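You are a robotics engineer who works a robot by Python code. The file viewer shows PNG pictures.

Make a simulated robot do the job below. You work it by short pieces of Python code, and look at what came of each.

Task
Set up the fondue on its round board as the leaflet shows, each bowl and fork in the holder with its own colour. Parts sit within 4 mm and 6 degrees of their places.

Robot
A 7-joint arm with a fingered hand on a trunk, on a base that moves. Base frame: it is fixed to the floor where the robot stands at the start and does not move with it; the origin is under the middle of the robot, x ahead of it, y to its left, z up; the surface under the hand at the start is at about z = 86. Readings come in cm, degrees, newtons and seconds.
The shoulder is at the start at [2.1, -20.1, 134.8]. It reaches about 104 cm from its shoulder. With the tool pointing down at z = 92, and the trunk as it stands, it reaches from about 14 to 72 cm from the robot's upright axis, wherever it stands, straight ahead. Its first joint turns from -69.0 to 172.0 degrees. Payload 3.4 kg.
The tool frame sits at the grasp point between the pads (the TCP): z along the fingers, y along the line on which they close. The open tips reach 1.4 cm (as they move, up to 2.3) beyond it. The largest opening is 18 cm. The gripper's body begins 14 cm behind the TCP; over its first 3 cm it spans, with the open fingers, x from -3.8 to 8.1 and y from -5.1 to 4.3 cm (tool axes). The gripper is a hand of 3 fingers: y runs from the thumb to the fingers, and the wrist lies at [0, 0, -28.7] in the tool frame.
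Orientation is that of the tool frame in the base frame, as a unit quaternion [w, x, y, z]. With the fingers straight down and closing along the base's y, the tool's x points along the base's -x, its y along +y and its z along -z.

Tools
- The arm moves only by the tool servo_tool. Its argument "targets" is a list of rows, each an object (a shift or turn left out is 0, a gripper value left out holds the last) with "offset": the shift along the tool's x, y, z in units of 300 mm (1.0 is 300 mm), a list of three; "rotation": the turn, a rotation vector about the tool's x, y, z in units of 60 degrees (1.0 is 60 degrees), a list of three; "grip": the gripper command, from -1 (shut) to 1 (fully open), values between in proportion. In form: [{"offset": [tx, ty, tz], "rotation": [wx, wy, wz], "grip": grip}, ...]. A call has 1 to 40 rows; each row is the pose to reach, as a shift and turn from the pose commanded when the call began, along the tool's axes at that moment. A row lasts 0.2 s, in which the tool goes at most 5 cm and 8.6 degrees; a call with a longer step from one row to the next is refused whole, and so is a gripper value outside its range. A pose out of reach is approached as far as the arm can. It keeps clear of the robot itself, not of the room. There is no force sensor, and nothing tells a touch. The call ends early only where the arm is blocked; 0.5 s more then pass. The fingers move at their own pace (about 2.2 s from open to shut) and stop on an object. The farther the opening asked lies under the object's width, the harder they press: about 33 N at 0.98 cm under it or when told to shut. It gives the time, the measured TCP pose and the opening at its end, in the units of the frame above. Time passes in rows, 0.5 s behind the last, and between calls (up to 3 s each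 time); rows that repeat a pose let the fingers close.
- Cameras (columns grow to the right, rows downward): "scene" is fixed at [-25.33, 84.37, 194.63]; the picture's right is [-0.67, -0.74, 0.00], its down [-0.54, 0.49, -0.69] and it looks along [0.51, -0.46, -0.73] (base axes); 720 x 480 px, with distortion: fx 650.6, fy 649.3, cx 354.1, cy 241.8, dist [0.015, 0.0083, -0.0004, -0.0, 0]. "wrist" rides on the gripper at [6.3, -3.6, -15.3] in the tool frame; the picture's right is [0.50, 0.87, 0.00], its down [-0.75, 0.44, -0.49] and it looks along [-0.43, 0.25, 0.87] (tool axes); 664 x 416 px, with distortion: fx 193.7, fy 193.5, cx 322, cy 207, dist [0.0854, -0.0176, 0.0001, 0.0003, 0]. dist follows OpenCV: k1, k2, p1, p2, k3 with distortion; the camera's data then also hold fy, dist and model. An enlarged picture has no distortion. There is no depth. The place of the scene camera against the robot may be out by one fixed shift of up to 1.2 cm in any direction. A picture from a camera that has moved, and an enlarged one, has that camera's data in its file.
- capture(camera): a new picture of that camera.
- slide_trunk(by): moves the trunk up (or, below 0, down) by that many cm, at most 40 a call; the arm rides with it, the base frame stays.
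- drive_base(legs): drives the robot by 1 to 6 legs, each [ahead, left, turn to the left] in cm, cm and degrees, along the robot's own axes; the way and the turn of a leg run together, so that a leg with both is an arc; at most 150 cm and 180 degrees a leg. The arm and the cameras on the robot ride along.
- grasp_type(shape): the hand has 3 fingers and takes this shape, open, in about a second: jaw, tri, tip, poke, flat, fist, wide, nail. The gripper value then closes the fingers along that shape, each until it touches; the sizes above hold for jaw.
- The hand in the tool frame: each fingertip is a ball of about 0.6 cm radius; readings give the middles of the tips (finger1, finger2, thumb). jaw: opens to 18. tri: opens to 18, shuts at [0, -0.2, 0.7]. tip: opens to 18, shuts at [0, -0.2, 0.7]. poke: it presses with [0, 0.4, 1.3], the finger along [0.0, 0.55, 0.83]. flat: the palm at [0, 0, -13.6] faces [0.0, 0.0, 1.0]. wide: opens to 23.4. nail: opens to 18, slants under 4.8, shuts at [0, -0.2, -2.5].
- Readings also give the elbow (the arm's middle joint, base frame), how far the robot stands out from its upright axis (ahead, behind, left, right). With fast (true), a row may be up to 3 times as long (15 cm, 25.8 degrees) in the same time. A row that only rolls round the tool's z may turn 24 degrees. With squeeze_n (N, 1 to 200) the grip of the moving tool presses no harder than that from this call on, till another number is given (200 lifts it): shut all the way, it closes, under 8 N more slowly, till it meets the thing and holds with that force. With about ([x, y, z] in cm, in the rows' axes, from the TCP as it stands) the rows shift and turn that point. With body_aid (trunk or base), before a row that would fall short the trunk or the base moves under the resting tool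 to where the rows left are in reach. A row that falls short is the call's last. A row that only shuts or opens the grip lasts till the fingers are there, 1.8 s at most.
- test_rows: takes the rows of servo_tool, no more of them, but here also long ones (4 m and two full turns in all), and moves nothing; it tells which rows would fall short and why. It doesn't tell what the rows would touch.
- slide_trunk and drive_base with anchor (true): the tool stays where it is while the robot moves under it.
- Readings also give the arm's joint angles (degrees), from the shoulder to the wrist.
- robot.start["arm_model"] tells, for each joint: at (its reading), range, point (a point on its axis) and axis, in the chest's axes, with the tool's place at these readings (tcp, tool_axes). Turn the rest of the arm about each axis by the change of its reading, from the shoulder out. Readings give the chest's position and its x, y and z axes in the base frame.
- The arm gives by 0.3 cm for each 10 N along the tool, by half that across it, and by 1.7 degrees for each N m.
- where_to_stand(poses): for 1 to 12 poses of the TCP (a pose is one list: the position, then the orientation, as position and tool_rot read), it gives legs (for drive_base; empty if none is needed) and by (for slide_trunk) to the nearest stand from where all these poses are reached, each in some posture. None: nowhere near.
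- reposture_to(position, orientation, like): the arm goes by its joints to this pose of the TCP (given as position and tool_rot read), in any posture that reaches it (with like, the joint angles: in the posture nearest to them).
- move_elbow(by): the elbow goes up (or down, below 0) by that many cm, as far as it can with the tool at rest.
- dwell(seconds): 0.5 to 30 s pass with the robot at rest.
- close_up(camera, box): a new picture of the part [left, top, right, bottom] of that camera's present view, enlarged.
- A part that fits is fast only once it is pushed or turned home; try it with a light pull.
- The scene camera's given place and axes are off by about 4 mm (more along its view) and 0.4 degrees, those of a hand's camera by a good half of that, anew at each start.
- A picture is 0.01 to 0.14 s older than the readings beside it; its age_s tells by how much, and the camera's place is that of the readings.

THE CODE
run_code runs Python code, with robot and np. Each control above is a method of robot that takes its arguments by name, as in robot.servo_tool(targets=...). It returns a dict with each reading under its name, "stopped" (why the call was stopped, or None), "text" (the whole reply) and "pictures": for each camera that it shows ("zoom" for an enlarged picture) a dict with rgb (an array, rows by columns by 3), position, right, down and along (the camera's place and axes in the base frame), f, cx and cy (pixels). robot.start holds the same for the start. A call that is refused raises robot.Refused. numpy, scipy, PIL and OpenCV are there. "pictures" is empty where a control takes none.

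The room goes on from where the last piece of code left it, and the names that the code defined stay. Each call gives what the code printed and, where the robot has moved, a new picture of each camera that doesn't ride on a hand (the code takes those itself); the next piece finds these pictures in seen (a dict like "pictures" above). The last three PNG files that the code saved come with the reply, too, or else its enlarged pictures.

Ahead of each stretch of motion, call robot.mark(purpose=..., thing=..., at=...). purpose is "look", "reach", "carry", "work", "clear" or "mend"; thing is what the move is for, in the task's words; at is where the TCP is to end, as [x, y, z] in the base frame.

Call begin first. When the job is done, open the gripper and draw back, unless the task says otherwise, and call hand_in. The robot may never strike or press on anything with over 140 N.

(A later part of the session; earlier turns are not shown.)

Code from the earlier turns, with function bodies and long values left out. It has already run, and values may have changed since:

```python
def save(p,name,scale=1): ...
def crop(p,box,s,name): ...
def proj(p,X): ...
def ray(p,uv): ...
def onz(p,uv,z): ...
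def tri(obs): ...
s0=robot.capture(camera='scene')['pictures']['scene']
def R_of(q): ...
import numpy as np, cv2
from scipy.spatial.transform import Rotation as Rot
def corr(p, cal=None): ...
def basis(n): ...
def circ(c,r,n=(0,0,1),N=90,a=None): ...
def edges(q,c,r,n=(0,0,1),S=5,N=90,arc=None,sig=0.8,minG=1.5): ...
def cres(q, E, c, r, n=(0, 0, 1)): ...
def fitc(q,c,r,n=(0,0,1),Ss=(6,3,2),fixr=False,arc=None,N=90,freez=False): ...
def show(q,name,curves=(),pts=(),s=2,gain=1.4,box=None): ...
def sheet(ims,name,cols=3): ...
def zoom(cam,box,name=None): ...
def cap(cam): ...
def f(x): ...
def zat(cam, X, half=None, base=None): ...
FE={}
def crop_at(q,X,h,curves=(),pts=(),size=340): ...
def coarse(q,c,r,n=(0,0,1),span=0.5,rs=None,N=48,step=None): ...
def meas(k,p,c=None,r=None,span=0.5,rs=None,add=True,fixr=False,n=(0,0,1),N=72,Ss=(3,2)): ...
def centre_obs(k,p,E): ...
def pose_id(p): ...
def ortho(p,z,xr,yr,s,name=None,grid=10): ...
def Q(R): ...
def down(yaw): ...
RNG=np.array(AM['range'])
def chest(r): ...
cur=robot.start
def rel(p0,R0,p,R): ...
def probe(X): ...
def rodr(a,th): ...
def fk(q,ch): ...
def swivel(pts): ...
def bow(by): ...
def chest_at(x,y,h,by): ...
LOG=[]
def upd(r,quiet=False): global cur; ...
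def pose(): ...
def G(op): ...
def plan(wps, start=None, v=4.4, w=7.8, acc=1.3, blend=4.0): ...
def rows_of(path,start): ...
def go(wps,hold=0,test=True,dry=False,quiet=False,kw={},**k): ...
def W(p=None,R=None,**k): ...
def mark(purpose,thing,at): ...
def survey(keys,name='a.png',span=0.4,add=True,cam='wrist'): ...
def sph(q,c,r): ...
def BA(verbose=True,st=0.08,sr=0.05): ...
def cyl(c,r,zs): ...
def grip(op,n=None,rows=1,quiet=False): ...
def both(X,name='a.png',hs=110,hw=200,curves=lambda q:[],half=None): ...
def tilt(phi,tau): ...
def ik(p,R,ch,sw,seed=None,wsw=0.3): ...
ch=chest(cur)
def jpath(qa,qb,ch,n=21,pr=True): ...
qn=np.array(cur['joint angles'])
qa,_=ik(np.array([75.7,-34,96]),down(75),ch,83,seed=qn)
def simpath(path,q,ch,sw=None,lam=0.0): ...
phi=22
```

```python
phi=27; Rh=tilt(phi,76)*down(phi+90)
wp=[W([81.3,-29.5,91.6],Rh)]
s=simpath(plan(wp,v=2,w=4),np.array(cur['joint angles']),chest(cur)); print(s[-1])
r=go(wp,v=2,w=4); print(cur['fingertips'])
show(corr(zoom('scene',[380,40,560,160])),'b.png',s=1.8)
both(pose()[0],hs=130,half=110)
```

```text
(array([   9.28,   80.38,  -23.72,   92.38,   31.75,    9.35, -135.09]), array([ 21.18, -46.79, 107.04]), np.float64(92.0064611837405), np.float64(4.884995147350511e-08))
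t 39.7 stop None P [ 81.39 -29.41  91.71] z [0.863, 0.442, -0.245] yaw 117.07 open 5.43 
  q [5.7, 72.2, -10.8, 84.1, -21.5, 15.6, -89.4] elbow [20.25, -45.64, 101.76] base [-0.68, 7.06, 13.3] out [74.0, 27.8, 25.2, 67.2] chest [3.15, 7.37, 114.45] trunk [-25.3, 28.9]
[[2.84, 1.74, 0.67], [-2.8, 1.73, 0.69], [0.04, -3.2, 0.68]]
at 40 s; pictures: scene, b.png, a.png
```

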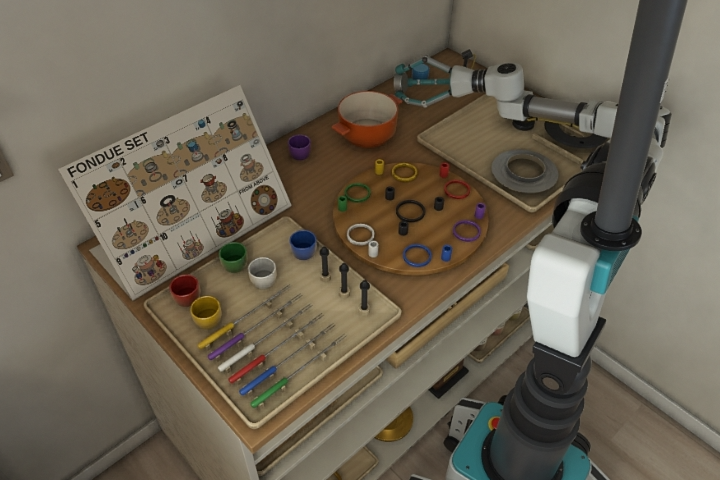

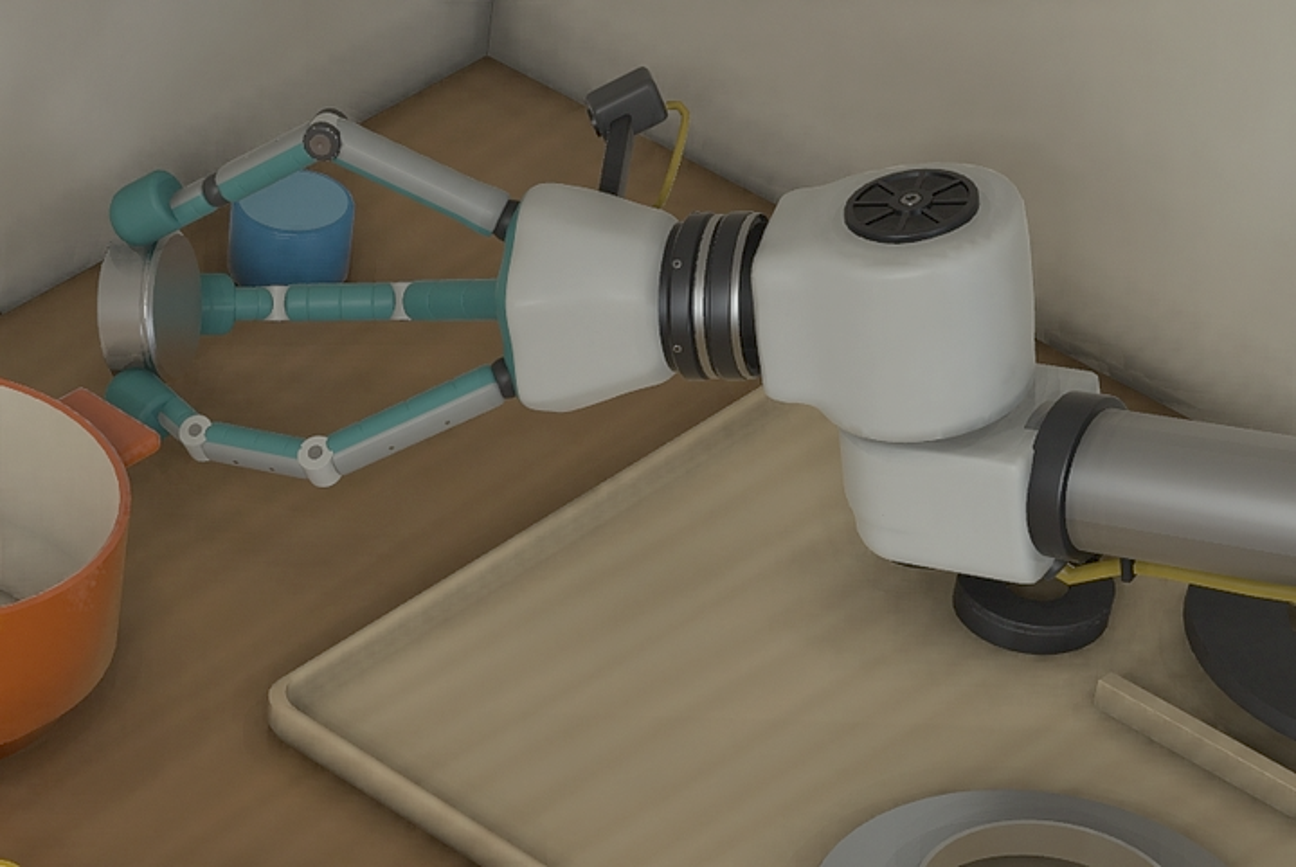

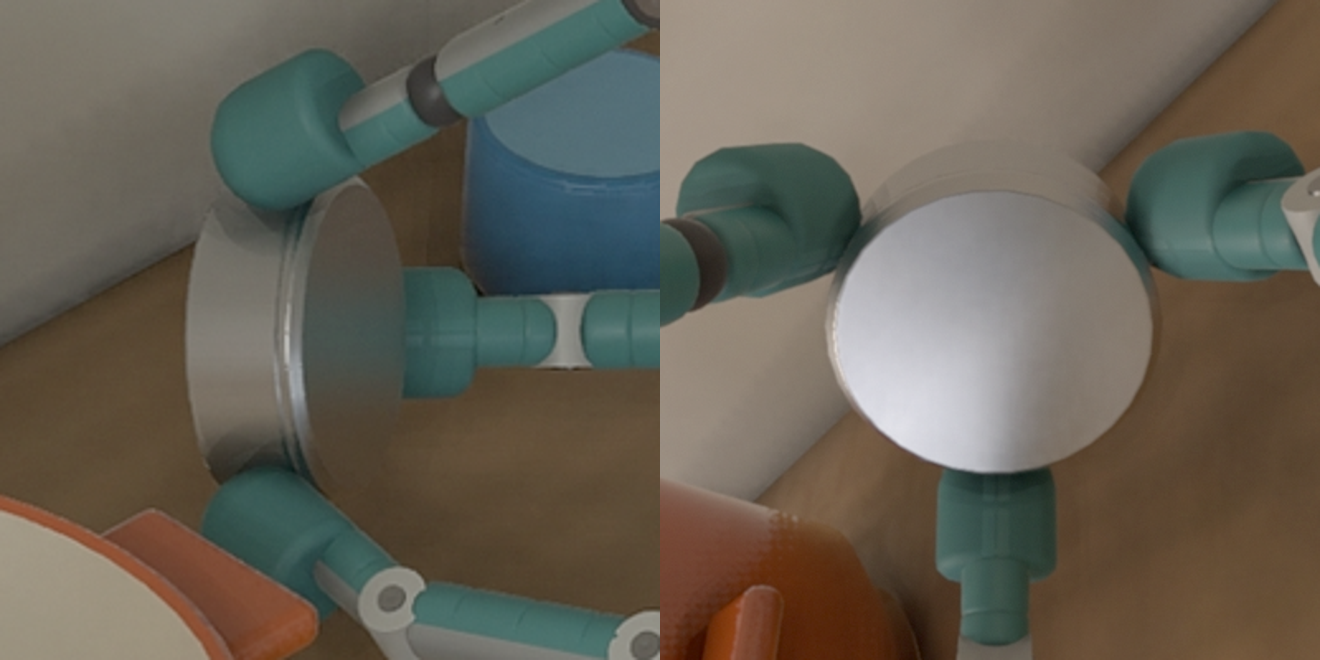

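```python
def armpts():
    a,b,pts,ax=fk(np.array(cur['joint angles']),chest(cur)); d=pose()[0]-a; return pts+d,ax
pts,ax=armpts(); print(pts[3:],ax[4:])
q=corr(zat('scene',pts[5]+[0,0,-4],base=s0))
show(q,'a.png',[circ(pts[5]+s*ax[5],r_,ax[5]) for s,r_ in((4,3.2),(-3,4.2),(-9,4.2),(-10.5,4.2))]+[np.linspace(pts[4],pts[4]+24.15*ax[4],60)],s=1.8)
```

```text
[[ 20.85 -46.31 101.42]
 [ 32.08 -47.27  97.87]
 [ 56.56 -42.03  98.72]
 [ 61.31 -39.61  97.37]] [[ 0.96  0.18 -0.23]
 [ 0.21  0.12  0.97]
 [ 0.86  0.44 -0.24]]
at 40 s; pictures: a.png
```

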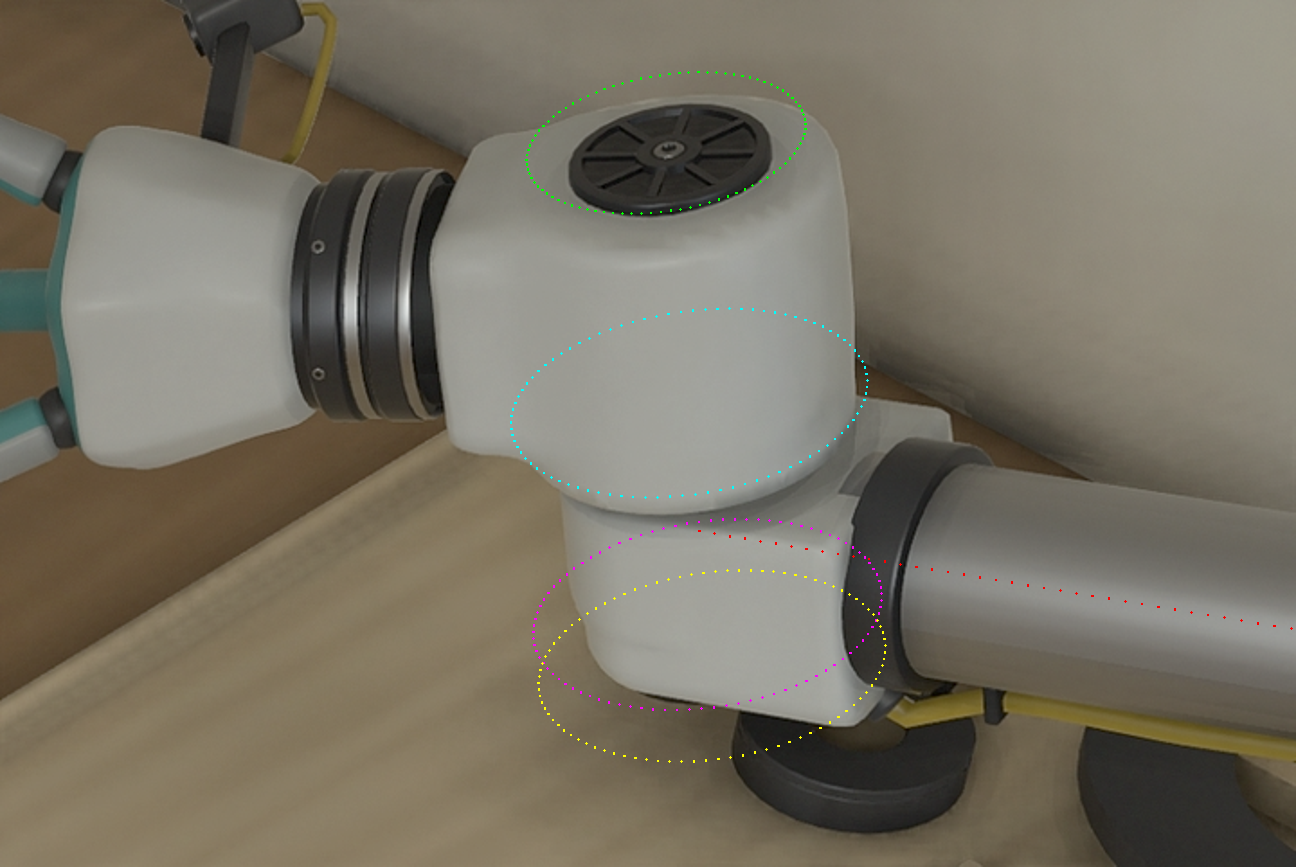

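```python
phi=27; Rh=tilt(phi,73.8)*down(phi+90)
r=go([W([81.5,-29.4,89.75],Rh)],v=0.8,w=2)
pts,ax=armpts(); print(pts[3:6],ax[5],pts[5]-9.5*ax[5])
show(corr(zoom('scene',[380,40,560,160])),'b.png',s=1.8)
both(pose()[0],hs=130,half=110)
```

```text
t 40.8 stop None P [ 81.61 -29.41  89.85] z [0.858, 0.435, -0.273] yaw 116.95 open 5.43 
  q [8.4, 71.9, -14.5, 82.5, -22.5, 15.8, -89.3] elbow [21.04, -45.48, 101.49] base [-0.68, 7.07, 13.3] out [74.2, 27.8, 25.2, 67.1] chest [3.16, 7.49, 114.57] trunk [-25.3, 28.9]
[[ 21.3  -46.06 101.1 ]
 [ 32.44 -47.12  97.32]
 [ 56.94 -41.9   97.6 ]] [0.23 0.14 0.96] [ 54.76 -43.26  88.45]
at 41 s; pictures: scene, b.png, a.png
```

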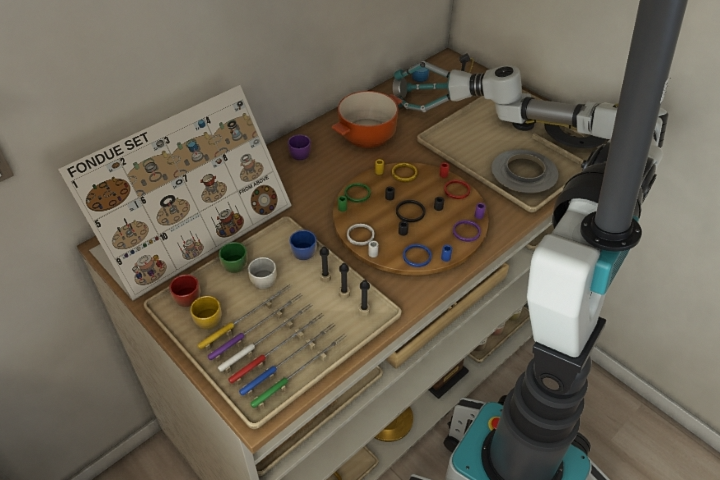

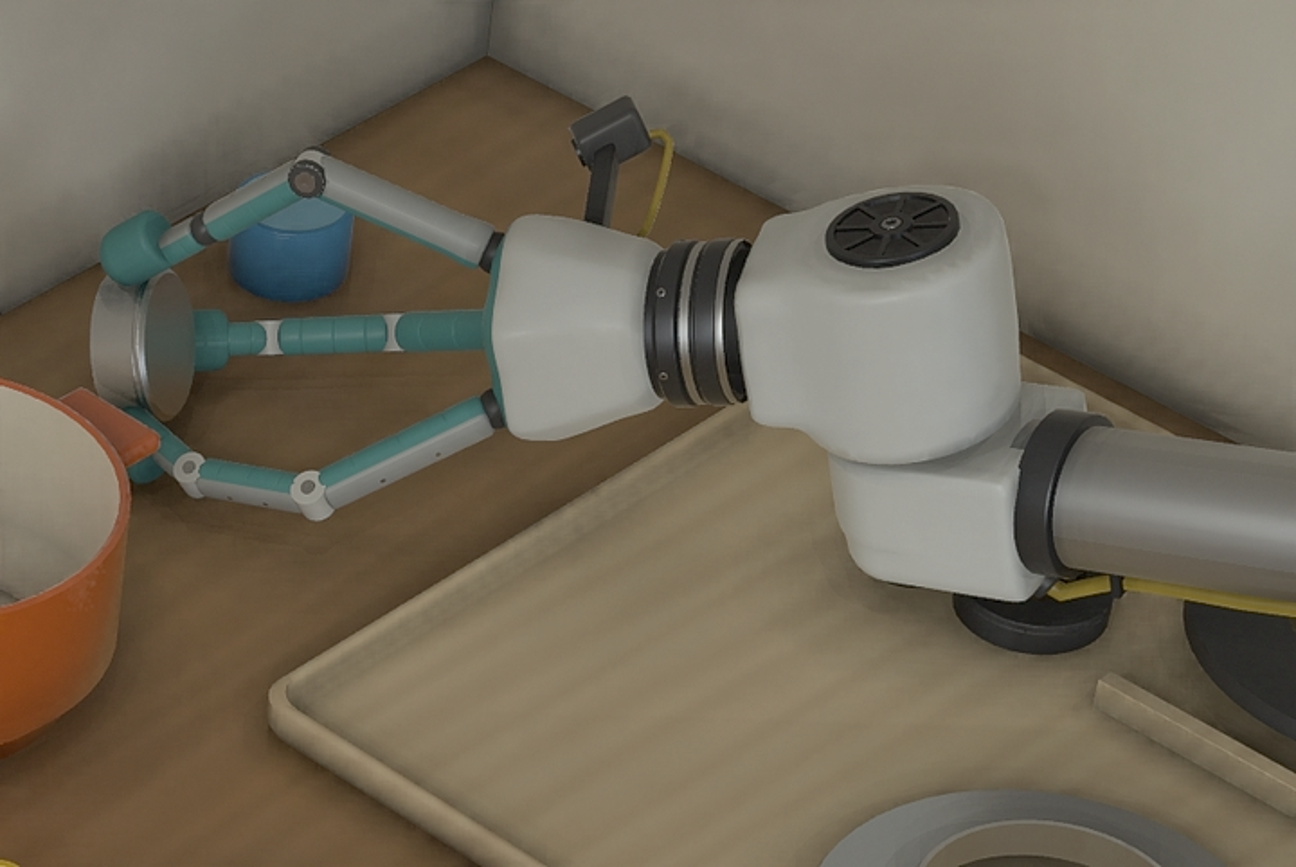

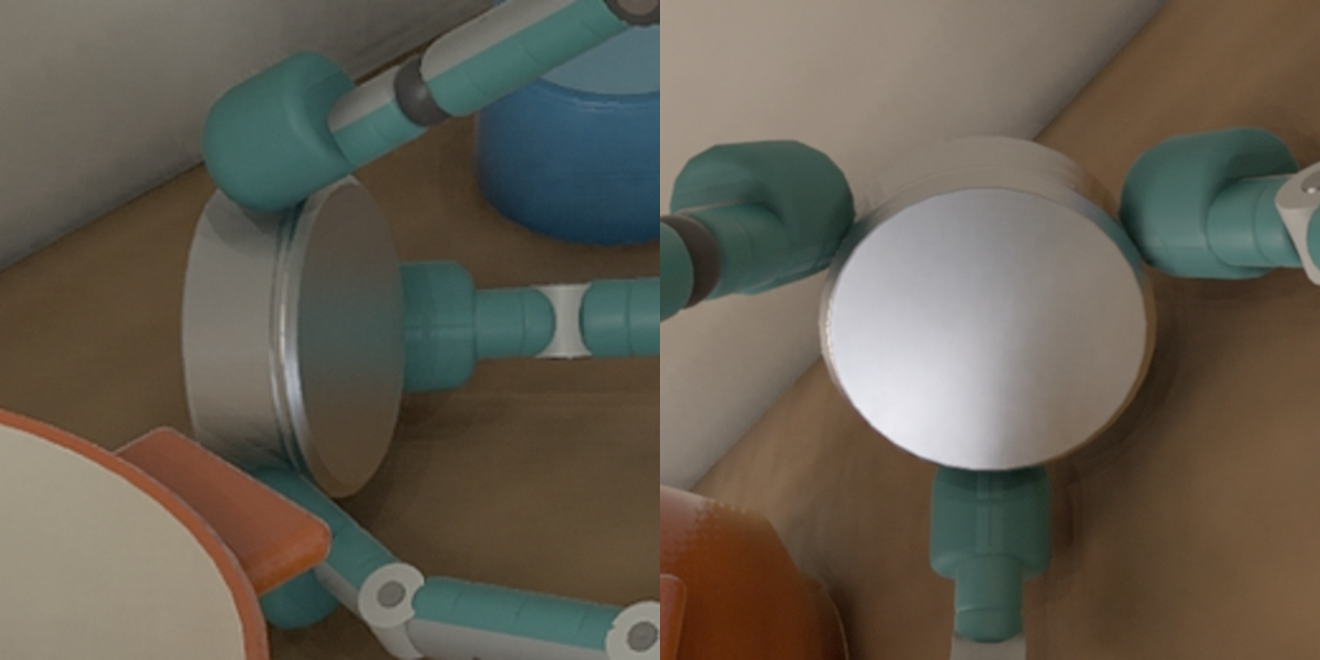

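```python
P,R=pose(); bk=-np.array([np.cos(np.radians(27)),np.sin(np.radians(27)),0])
path=[(P+bk*b+[0,0,h],R,g) for b,h,g in((0.6,0,None),(1.6,0.08,None),(2.6,0.3,6.6),(3.7,0.85,7.8),(4.8,1.6,8.6),(5.7,2.4,8.6),(6.2,3.2,8.6))]
r=upd(robot.servo_tool(targets=rows_of(path,(P,R))))
show(corr(zoom('scene',[380,40,560,160])),'b.png',s=1.8)
save(cap('wrist'),'a.png',2)
```

```text
t 43.4 stop None P [ 75.94 -32.36  93.09] z [0.858, 0.435, -0.273] yaw 116.95 open 8.59 
  q [-24.7, 73.4, 18.6, 90.9, -24.2, 17.5, -85.8] elbow [15.13, -47.76, 104.05] base [-0.68, 7.06, 13.3] out [68.6, 27.9, 25.2, 68.3] chest [3.14, 7.52, 114.57] trunk [-25.3, 28.9]
at 43 s; pictures: scene, b.png, a.png
```

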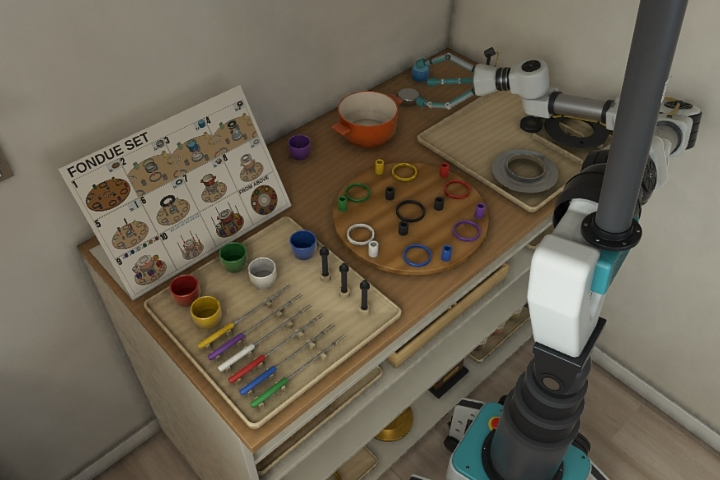

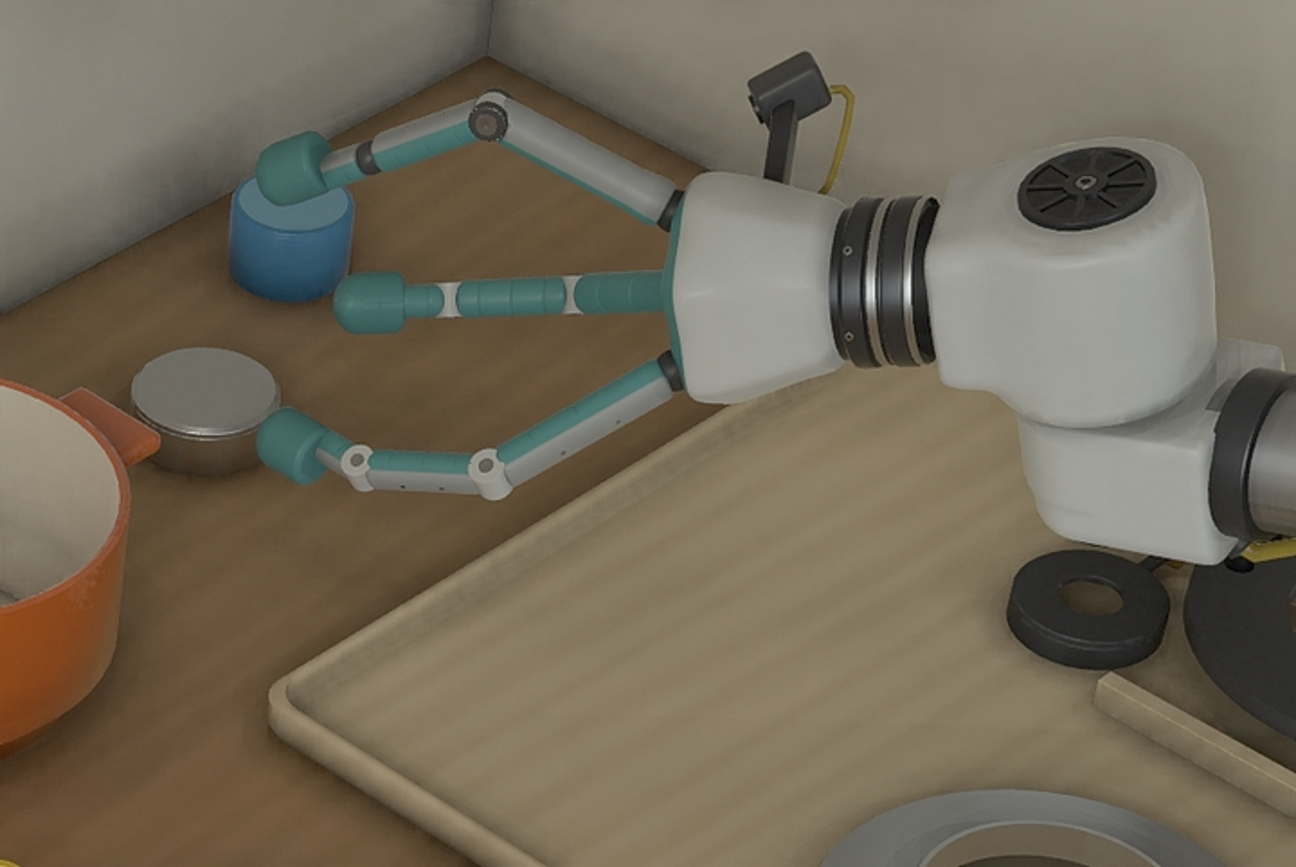

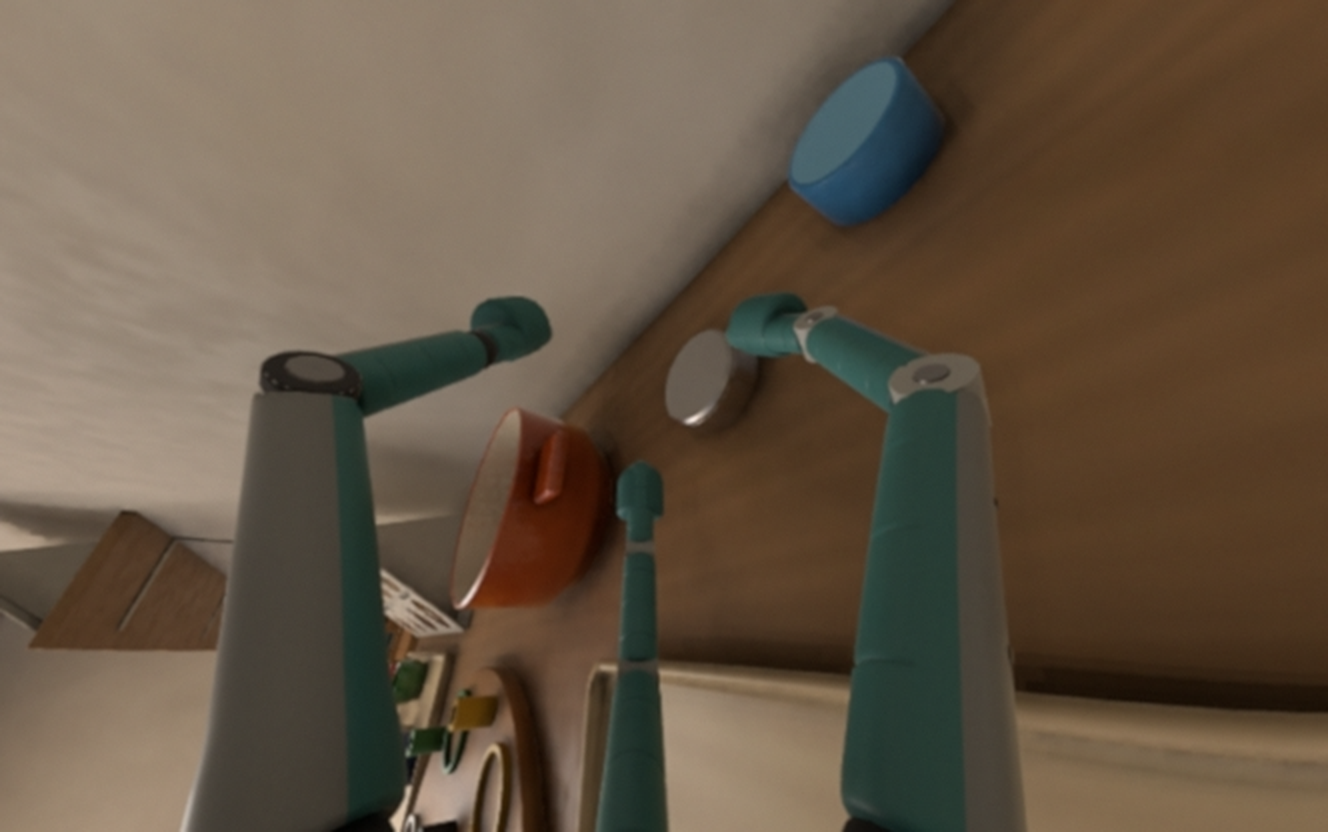

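```python
w8=cap('wrist'); s8=cap('scene')
c,e=tri([(corr(s8),(408.3,93.7)),(corr(w8),(350,189))]); print(c,e); c[2]=88.18; del FE['cupI']
ims=[meas('cupI',zat('wrist',c),c,2.68,span=0.6,add=False,Ss=(2,1.5)),meas('cupI',zat('scene',c),c,2.68,span=0.6,add=False,Ss=(2,1.5))]
c=onz(corr(s8),(531.5,123),87.86)[0]
ims.append(meas('lid2',zat('scene',c),c,1.18,span=0.6,add=False))
sheet(ims,'a.png',3)
p1=zat('scene',[91.5,-50,86.1]); p2=zat('wrist',[91.5,-33,86.1],half=90)
L=lambda x:np.array([[x-0.016*(y+30),y,86.1] for y in np.arange(-62,-20,1.)])
sheet([show(corr(p),None,[L(91),L(92),L(93)],s=1.5) for p in(p1,p2)],'b.png',1)
```

```text
[ 80.09 -30.54  87.92] [np.float64(0.13390302892919978), np.float64(0.13390302892917447)]
cupI wrist [ 80.19 -30.31  88.18] 2.723 (0.3, 0.99)
cupI scene [ 80.02 -30.45  88.18] 2.703 (0.27, 0.92)
lid2 scene [ 48.93 -45.67  87.86] 1.182 (0.29, 0.75)
at 43 s; pictures: a.png, b.png
```

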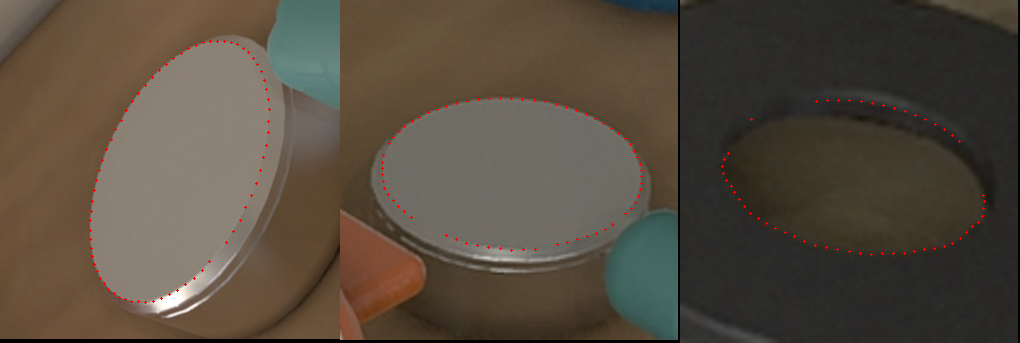

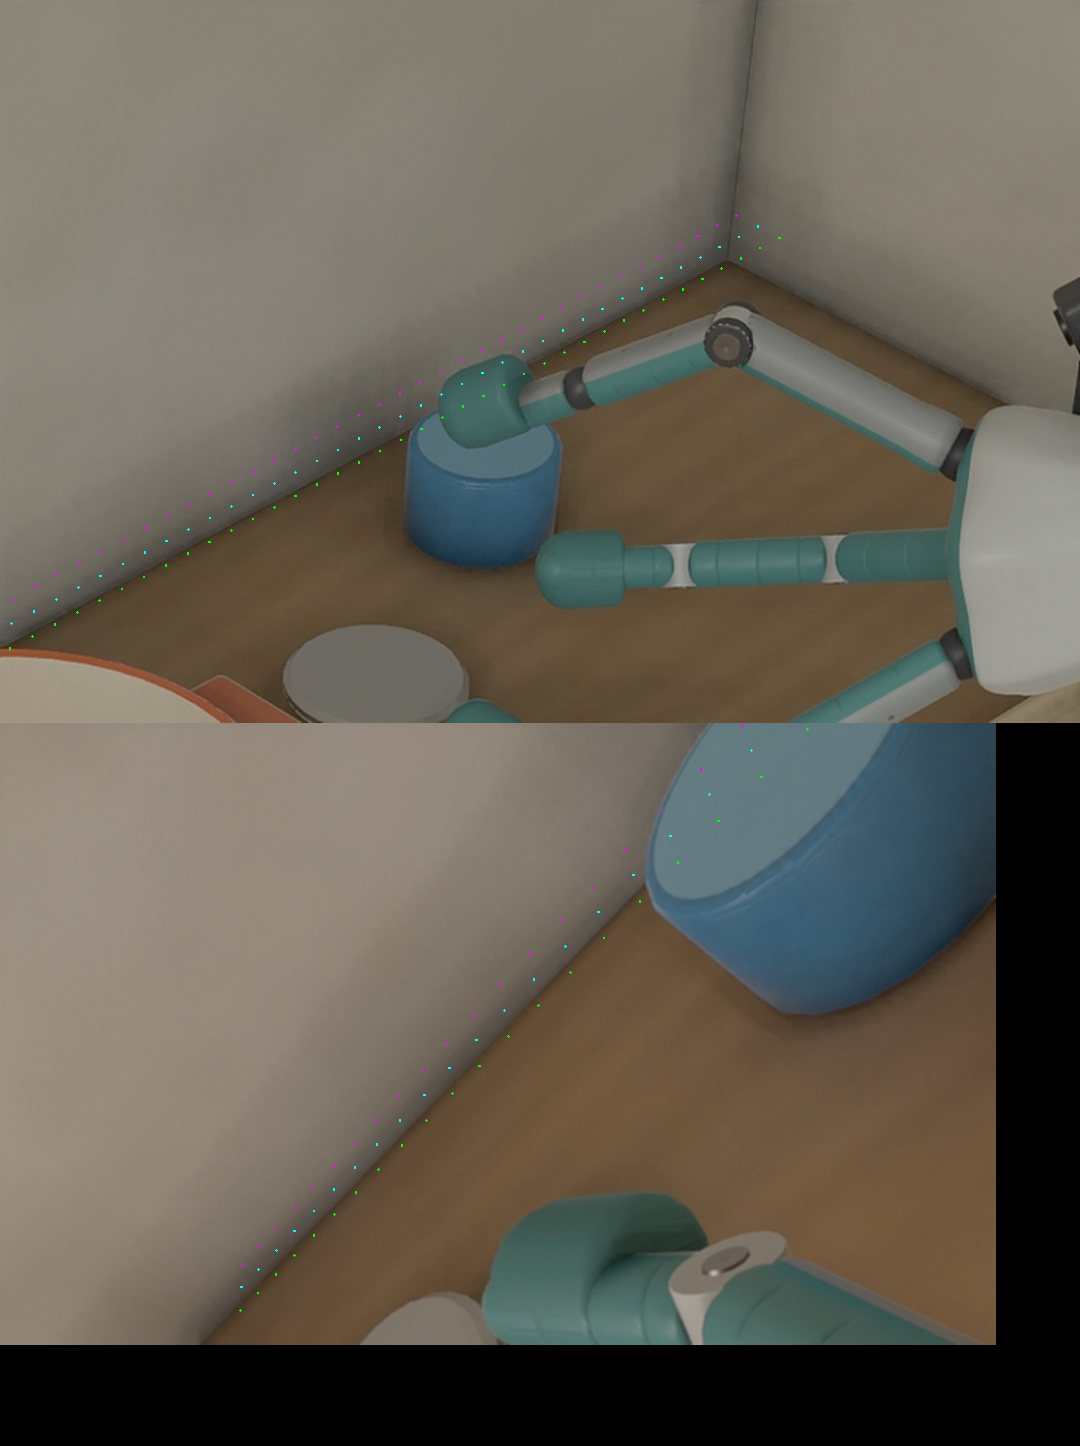

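```python
c=np.array([80.12,-30.38,88.18])
wp=[W([78.5,-31.5,96],tilt(27,60)*down(112),g=8.0),W([80.1,-30.4,95.5],tilt(20,10)*down(100),b=2),W([c[0],c[1],91.2],down(100),v=2)]
s=simpath(plan(wp),np.array(cur['joint angles']),chest(cur)); print(np.array([a[1] for a in s]).min(0),s[-1])
mark('mend','burner cup',[c[0],c[1],88.1])
r=go(wp)
ims=[meas('cupI',zat('wrist',c,half=60),c,2.68,span=0.5,add=False,Ss=(2,1.5))]; sheet(ims,'a.png',1)
save(cap('wrist'),'b.png',1.5)
```

```text
[ 15.96 -48.22 105.31] (array([-66.  , 140.7 ,  35.62,  18.63, -43.68,  87.29, -23.87]), array([ 44.11, -26.22, 120.93]), np.float64(109.22510841605437), np.float64(4.019669127309088))
t 47.6 stop None P [ 80.31 -30.39  91.16] z [-0.003, -0.003, -1.0] yaw 99.98 open 7.98 
  q [-65.8, 142.6, 18.6, 22.6, -29.0, 84.0, -24.4] elbow [44.31, -25.87, 121.54] base [-0.68, 7.06, 13.3] out [78.9, 27.6, 25.3, 66.2] chest [3.13, 7.59, 115.06] trunk [-25.3, 28.9]
cupI wrist [ 79.85 -30.48  88.18] 2.688 (0.36, 0.93)
at 48 s; pictures: scene, a.png, b.png
```

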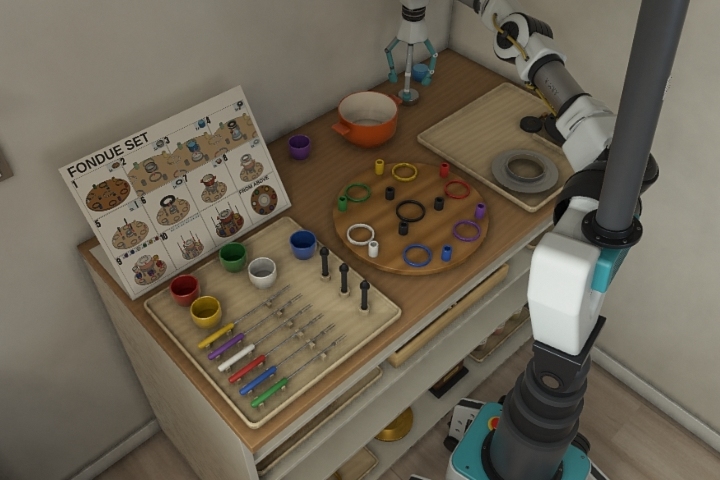

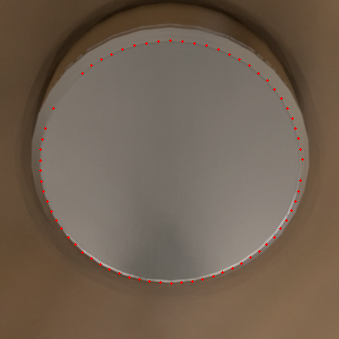

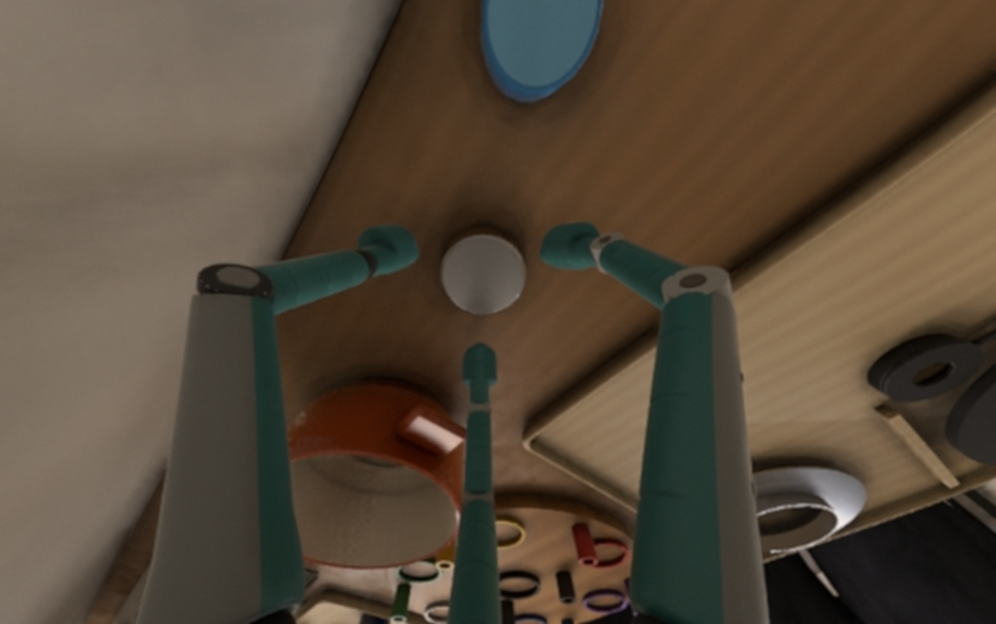

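```python
r=go([W([79.87,-30.48,89.8],down(100),v=1.2,b=0.7),W([79.87,-30.48,88.0],v=1.0)])
r=grip(5.3,6)
both(pose()[0],half=80)
for phi,pt in((10,25),(15,25),(20,25),(10,30),(5,33)):
    wp=[W([79.6,-30.5,91],v=0.8,b=1.5),W([81,-30.5,93],tilt(phi,25)*down(100),b=2),W([86.5,-30.3,91],tilt(phi,90-pt)*down(phi+90))]
    print(phi,pt); go(wp,dry=True,v=3,w=6)
    s=simpath(plan(wp,v=3,w=6),np.array(cur['joint angles']),chest(cur)); print('   sim',s[-1][0].round(0),s[-1][1],round(s[-1][2]),round(s[-1][3],2))
```

```text
t 49.0 stop None P [ 79.91 -30.36  87.87] z [-0.002, 0.01, -1.0] yaw 99.98 open 7.98 
  q [-65.5, 140.9, 18.8, 28.6, -29.8, 78.7, -23.1] elbow [43.75, -27.07, 121.45] base [-0.68, 7.06, 13.3] out [78.4, 27.6, 25.2, 66.4] chest [3.12, 7.58, 115.07] trunk [-25.3, 28.9]
t 51.0 stop None P [ 79.75 -30.24  88.1 ] z [-0.002, 0.01, -1.0] yaw 100.14 open 5.46 
  q [-65.1, 140.8, 18.8, 29.2, -30.0, 78.5, -22.8] elbow [43.77, -27.11, 121.73] base [-0.68, 7.06, 13.3] out [77.9, 27.6, 25.2, 66.3] chest [3.12, 7.58, 115.06] trunk [-25.3, 28.9]
  tips [[2.82, 1.7, 0.73], [-2.79, 1.66, 0.72], [-0.05, -3.28, 0.69]]
10 25
17 rows; TEST: every row is in reach
fingertips at the last pose, as now bent (base frame): [[86.9, -33.2, 89.1], [85.9, -27.6, 89.1], [88.4, -30.0, 93.6]]
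   sim [-64. 104.  42.  78. -58.  -2. -21.] [ 28.97 -44.   116.51] 110 0.0
15 25
17 rows; TEST: would fall short: row 17 (row 17: joint 1 at its end (1 is at the shoulder); short by 0.4 cm and 3.0 degrees; another posture of the arm reaches the last pose; with body_aid the robot looks for a place from which the rows are in reach)
fingertips at the last pose, as now bent (base frame): [[87.1, -33.1, 89.1], [85.7, -27.7, 89.1], [88.4, -29.8, 93.6]]
   sim [-66.  86.  49.  98. -21.  -2. -66.] [ 18.64 -48.23 112.88] 98 40.68
20 25
17 rows; TEST: would fall short: row 17 (row 17: joint 1 at its end (1 is at the shoulder); short by 0.4 cm and 3.0 degrees; another posture of the arm reaches the last pose; with body_aid the robot looks for a place from which the rows are in reach)
fingertips at the last pose, as now bent (base frame): [[87.3, -33.0, 89.1], [85.5, -27.8, 89.1], [88.3, -29.7, 93.6]]
   sim [ -66.   96.   69.   91.   23.    0. -114.] [ 24.72 -46.2  115.82] 86 22.26
10 30
16 rows; TEST: every row is in reach
fingertips at the last pose, as now bent (base frame): [[86.7, -33.2, 89.1], [85.8, -27.7, 89.1], [88.7, -30.0, 93.4]]
   sim [-53. 108.  29.  77. -54.   2. -19.] [ 30.11 -43.04 119.28] 115 0.0
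5 33
16 rows; TEST: every row is in reach
fingertips at the last pose, as now bent (base frame): [[86.4, -33.2, 89.1], [85.9, -27.6, 89.1], [88.8, -30.1, 93.3]]
   sim [-40. 121.   6.  78. -60.  -2.   6.] [ 33.32 -38.79 126.31] 133 0.0
at 51 s; pictures: scene, a.png
```

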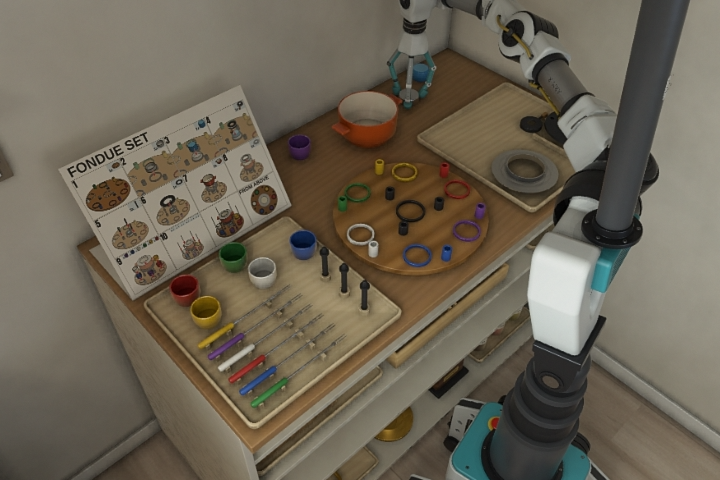

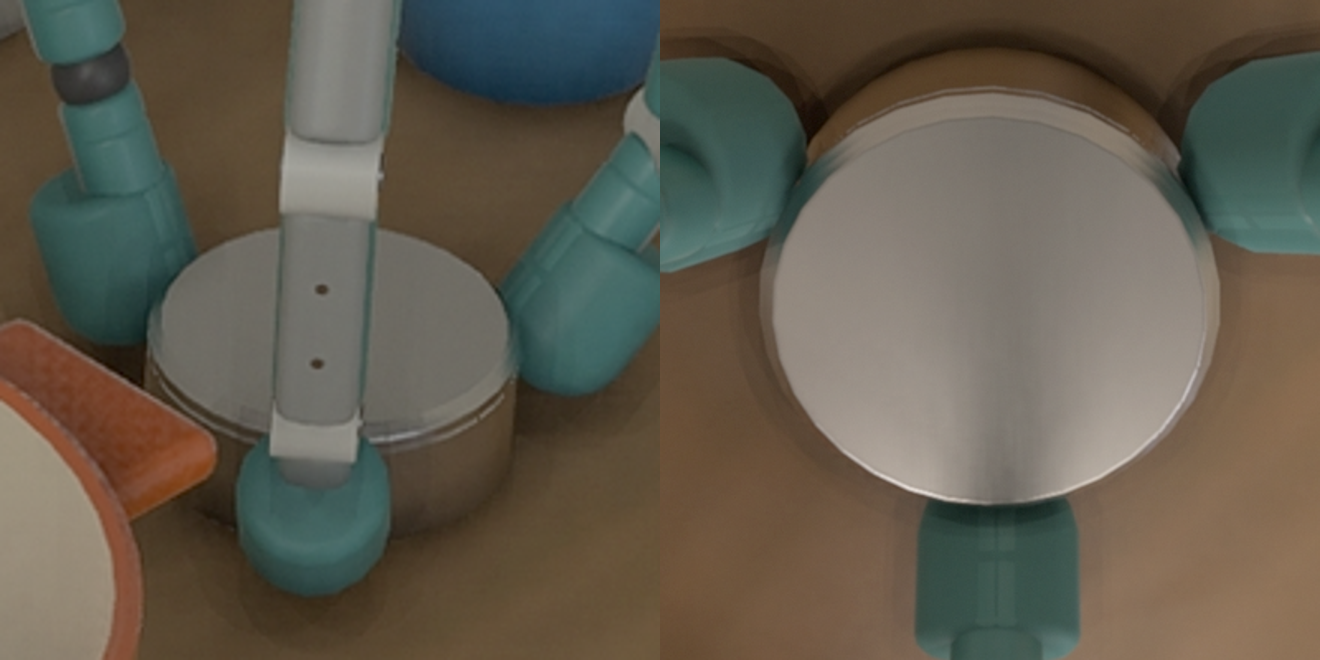

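```python
def low_wrist(q,ch):
    a,b,pts,ax=fk(q,ch); w=pts[5]; n=ax[5]; s=np.sqrt(1-n[2]**2)
    return min(w[2]-10.5*n[2]-3.8*s,w[2]+4.2*n[2]-4.3*s,w[2]-3.3*n[2]-4.3*s),w-10.5*n
for phi,pt in((0,20),(0,16),(0,13),(5,20),(5,16),(5,13),(-6,16)):
    wp=[W([79.6,-30.5,91],v=0.8,b=1.5),W([81,-30.5,93],tilt(phi,25)*down(100),b=2),W([86.5,-30.3,91.5],tilt(phi,90-pt)*down(phi+90)),W([88.2,-30.3,89.7])]
    print(phi,pt); go(wp,dry=True,v=3,w=6)
    s=simpath(plan(wp,v=3,w=6),np.array(cur['joint angles']),chest(cur)); print('   sim',s[-1][0].round(0),s[-1][1],round(s[-1][2]),round(s[-1][3],2),low_wrist(s[-1][0],chest(cur)))
```

```text
0 20
19 rows; TEST: every row is in reach
fingertips at the last pose, as now bent (base frame): [[88.2, -33.2, 87.8], [88.3, -27.6, 87.8], [89.9, -30.4, 92.4]]
   sim [-50. 145. -20.  82. -39. -40.  22.] [ 41.45 -26.58 129.28] 172 0.0 (np.float64(94.00880629827043), array([ 62.57, -40.  , 103.27]))
0 16
20 rows; TEST: every row is in reach
fingertips at the last pose, as now bent (base frame): [[88.4, -33.2, 87.8], [88.4, -27.6, 87.8], [89.7, -30.4, 92.5]]
   sim [-53. 145. -20.  82. -36. -46.  20.] [ 41.91 -26.67 128.1 ] 172 0.0 (np.float64(92.18608206930824), array([ 61.57, -40.17, 101.03]))
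0 13
20 rows; TEST: every row is in reach
fingertips at the last pose, as now bent (base frame): [[88.5, -33.2, 87.8], [88.5, -27.6, 87.8], [89.6, -30.4, 92.6]]
   sim [-54. 144. -18.  82. -35. -50.  17.] [ 41.97 -27.41 127.  ] 171 0.0 (np.float64(90.84429966953918), array([ 60.9 , -40.33,  99.15]))
5 20
19 rows; TEST: every row is in reach
fingertips at the last pose, as now bent (base frame): [[88.5, -33.2, 87.8], [88.0, -27.6, 87.8], [89.9, -30.2, 92.4]]
   sim [-49. 129.  -3.  78. -55. -30.  13.] [ 37.14 -35.22 125.8 ] 149 0.0 (np.float64(94.45768875541202), array([ 62.98, -42.78, 101.67]))
5 16
19 rows; TEST: every row is in reach
fingertips at the last pose, as now bent (base frame): [[88.6, -33.2, 87.8], [88.1, -27.6, 87.8], [89.7, -30.2, 92.5]]
   sim [-51. 129.  -4.  78. -52. -36.  11.] [ 37.68 -34.95 124.97] 151 0.0 (np.float64(92.61043762971225), array([ 62.15, -42.91,  99.57]))
5 13
20 rows; TEST: every row is in reach
fingertips at the last pose, as now bent (base frame): [[88.7, -33.2, 87.8], [88.2, -27.6, 87.8], [89.6, -30.2, 92.6]]
   sim [-53. 129.  -3.  78. -51. -41.  10.] [ 37.91 -35.07 124.01] 151 0.0 (np.float64(91.22360850707241), array([ 61.62, -43.  ,  97.91]))
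-6 16
20 rows; TEST: every row is in reach
fingertips at the last pose, as now bent (base frame): [[88.1, -33.2, 87.8], [88.7, -27.6, 87.8], [89.7, -30.5, 92.6]]
   sim [-52. 147. -19.  86. -24. -47.  12.] [ 42.28 -25.5  128.51] 171 0.0 (np.float64(92.54299932260939), array([ 60.29, -37.67,  99.79]))
at 51 s; pictures: scene
```

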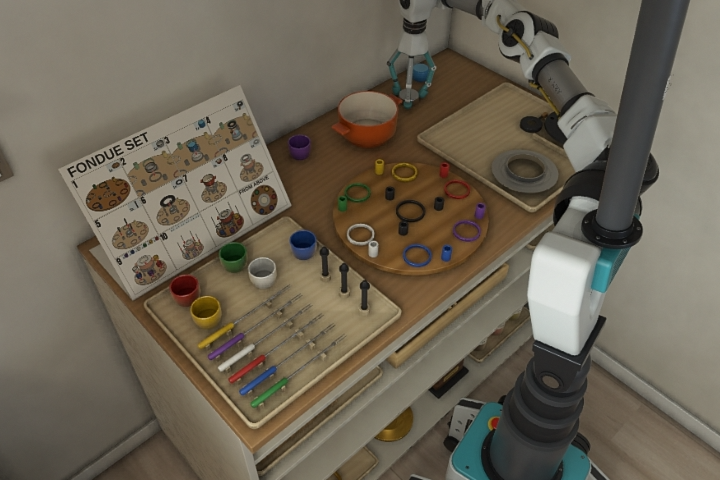

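```python
phi=2; pt=12; Rh=tilt(phi,90-pt)*down(phi+90)
mark('mend','burner cup',[88.3,-30.3,89.7])
r=go([W([79.6,-30.5,91],v=0.8,b=1.5),W([81,-30.5,93],tilt(phi,25)*down(100),b=2),W([86.3,-30.3,91.3],Rh)],v=3,w=6); print(cur['fingertips'])
print(low_wrist(np.array(cur['joint angles']),chest(cur)))
P,R=pose()
def ring_tool(z,r_): P,R=pose(); return circ(P+R.apply([0,0,z]),r_,R.apply([0,0,1]))
p1=zat('scene',P); p2=zat('wrist',[89,-30,88],half=110)
sheet([show(corr(p),None,[L(91),L(91.5),ring_tool(1.85,2.87),ring_tool(-0.25,2.68)],s=1.7) for p in(p1,p2)],'b.png',1)
```

```text
t 56.1 stop None P [ 86.28 -30.36  91.13] z [0.978, 0.029, -0.206] yaw 91.84 open 5.5 
  q [-46.4, 131.7, -10.7, 87.7, -41.3, -47.3, 3.2] elbow [37.5, -34.17, 127.12] base [-0.68, 7.07, 13.3] out [78.4, 27.7, 25.2, 62.3] chest [3.29, 7.61, 114.58] trunk [-25.3, 28.9]
[[2.82, 1.7, 0.73], [-2.82, 1.69, 0.71], [-0.05, -3.28, 0.69]]
(np.float64(92.84722395526408), array([ 58.32, -41.1 ,  98.13]))
at 56 s; pictures: scene, b.png
```

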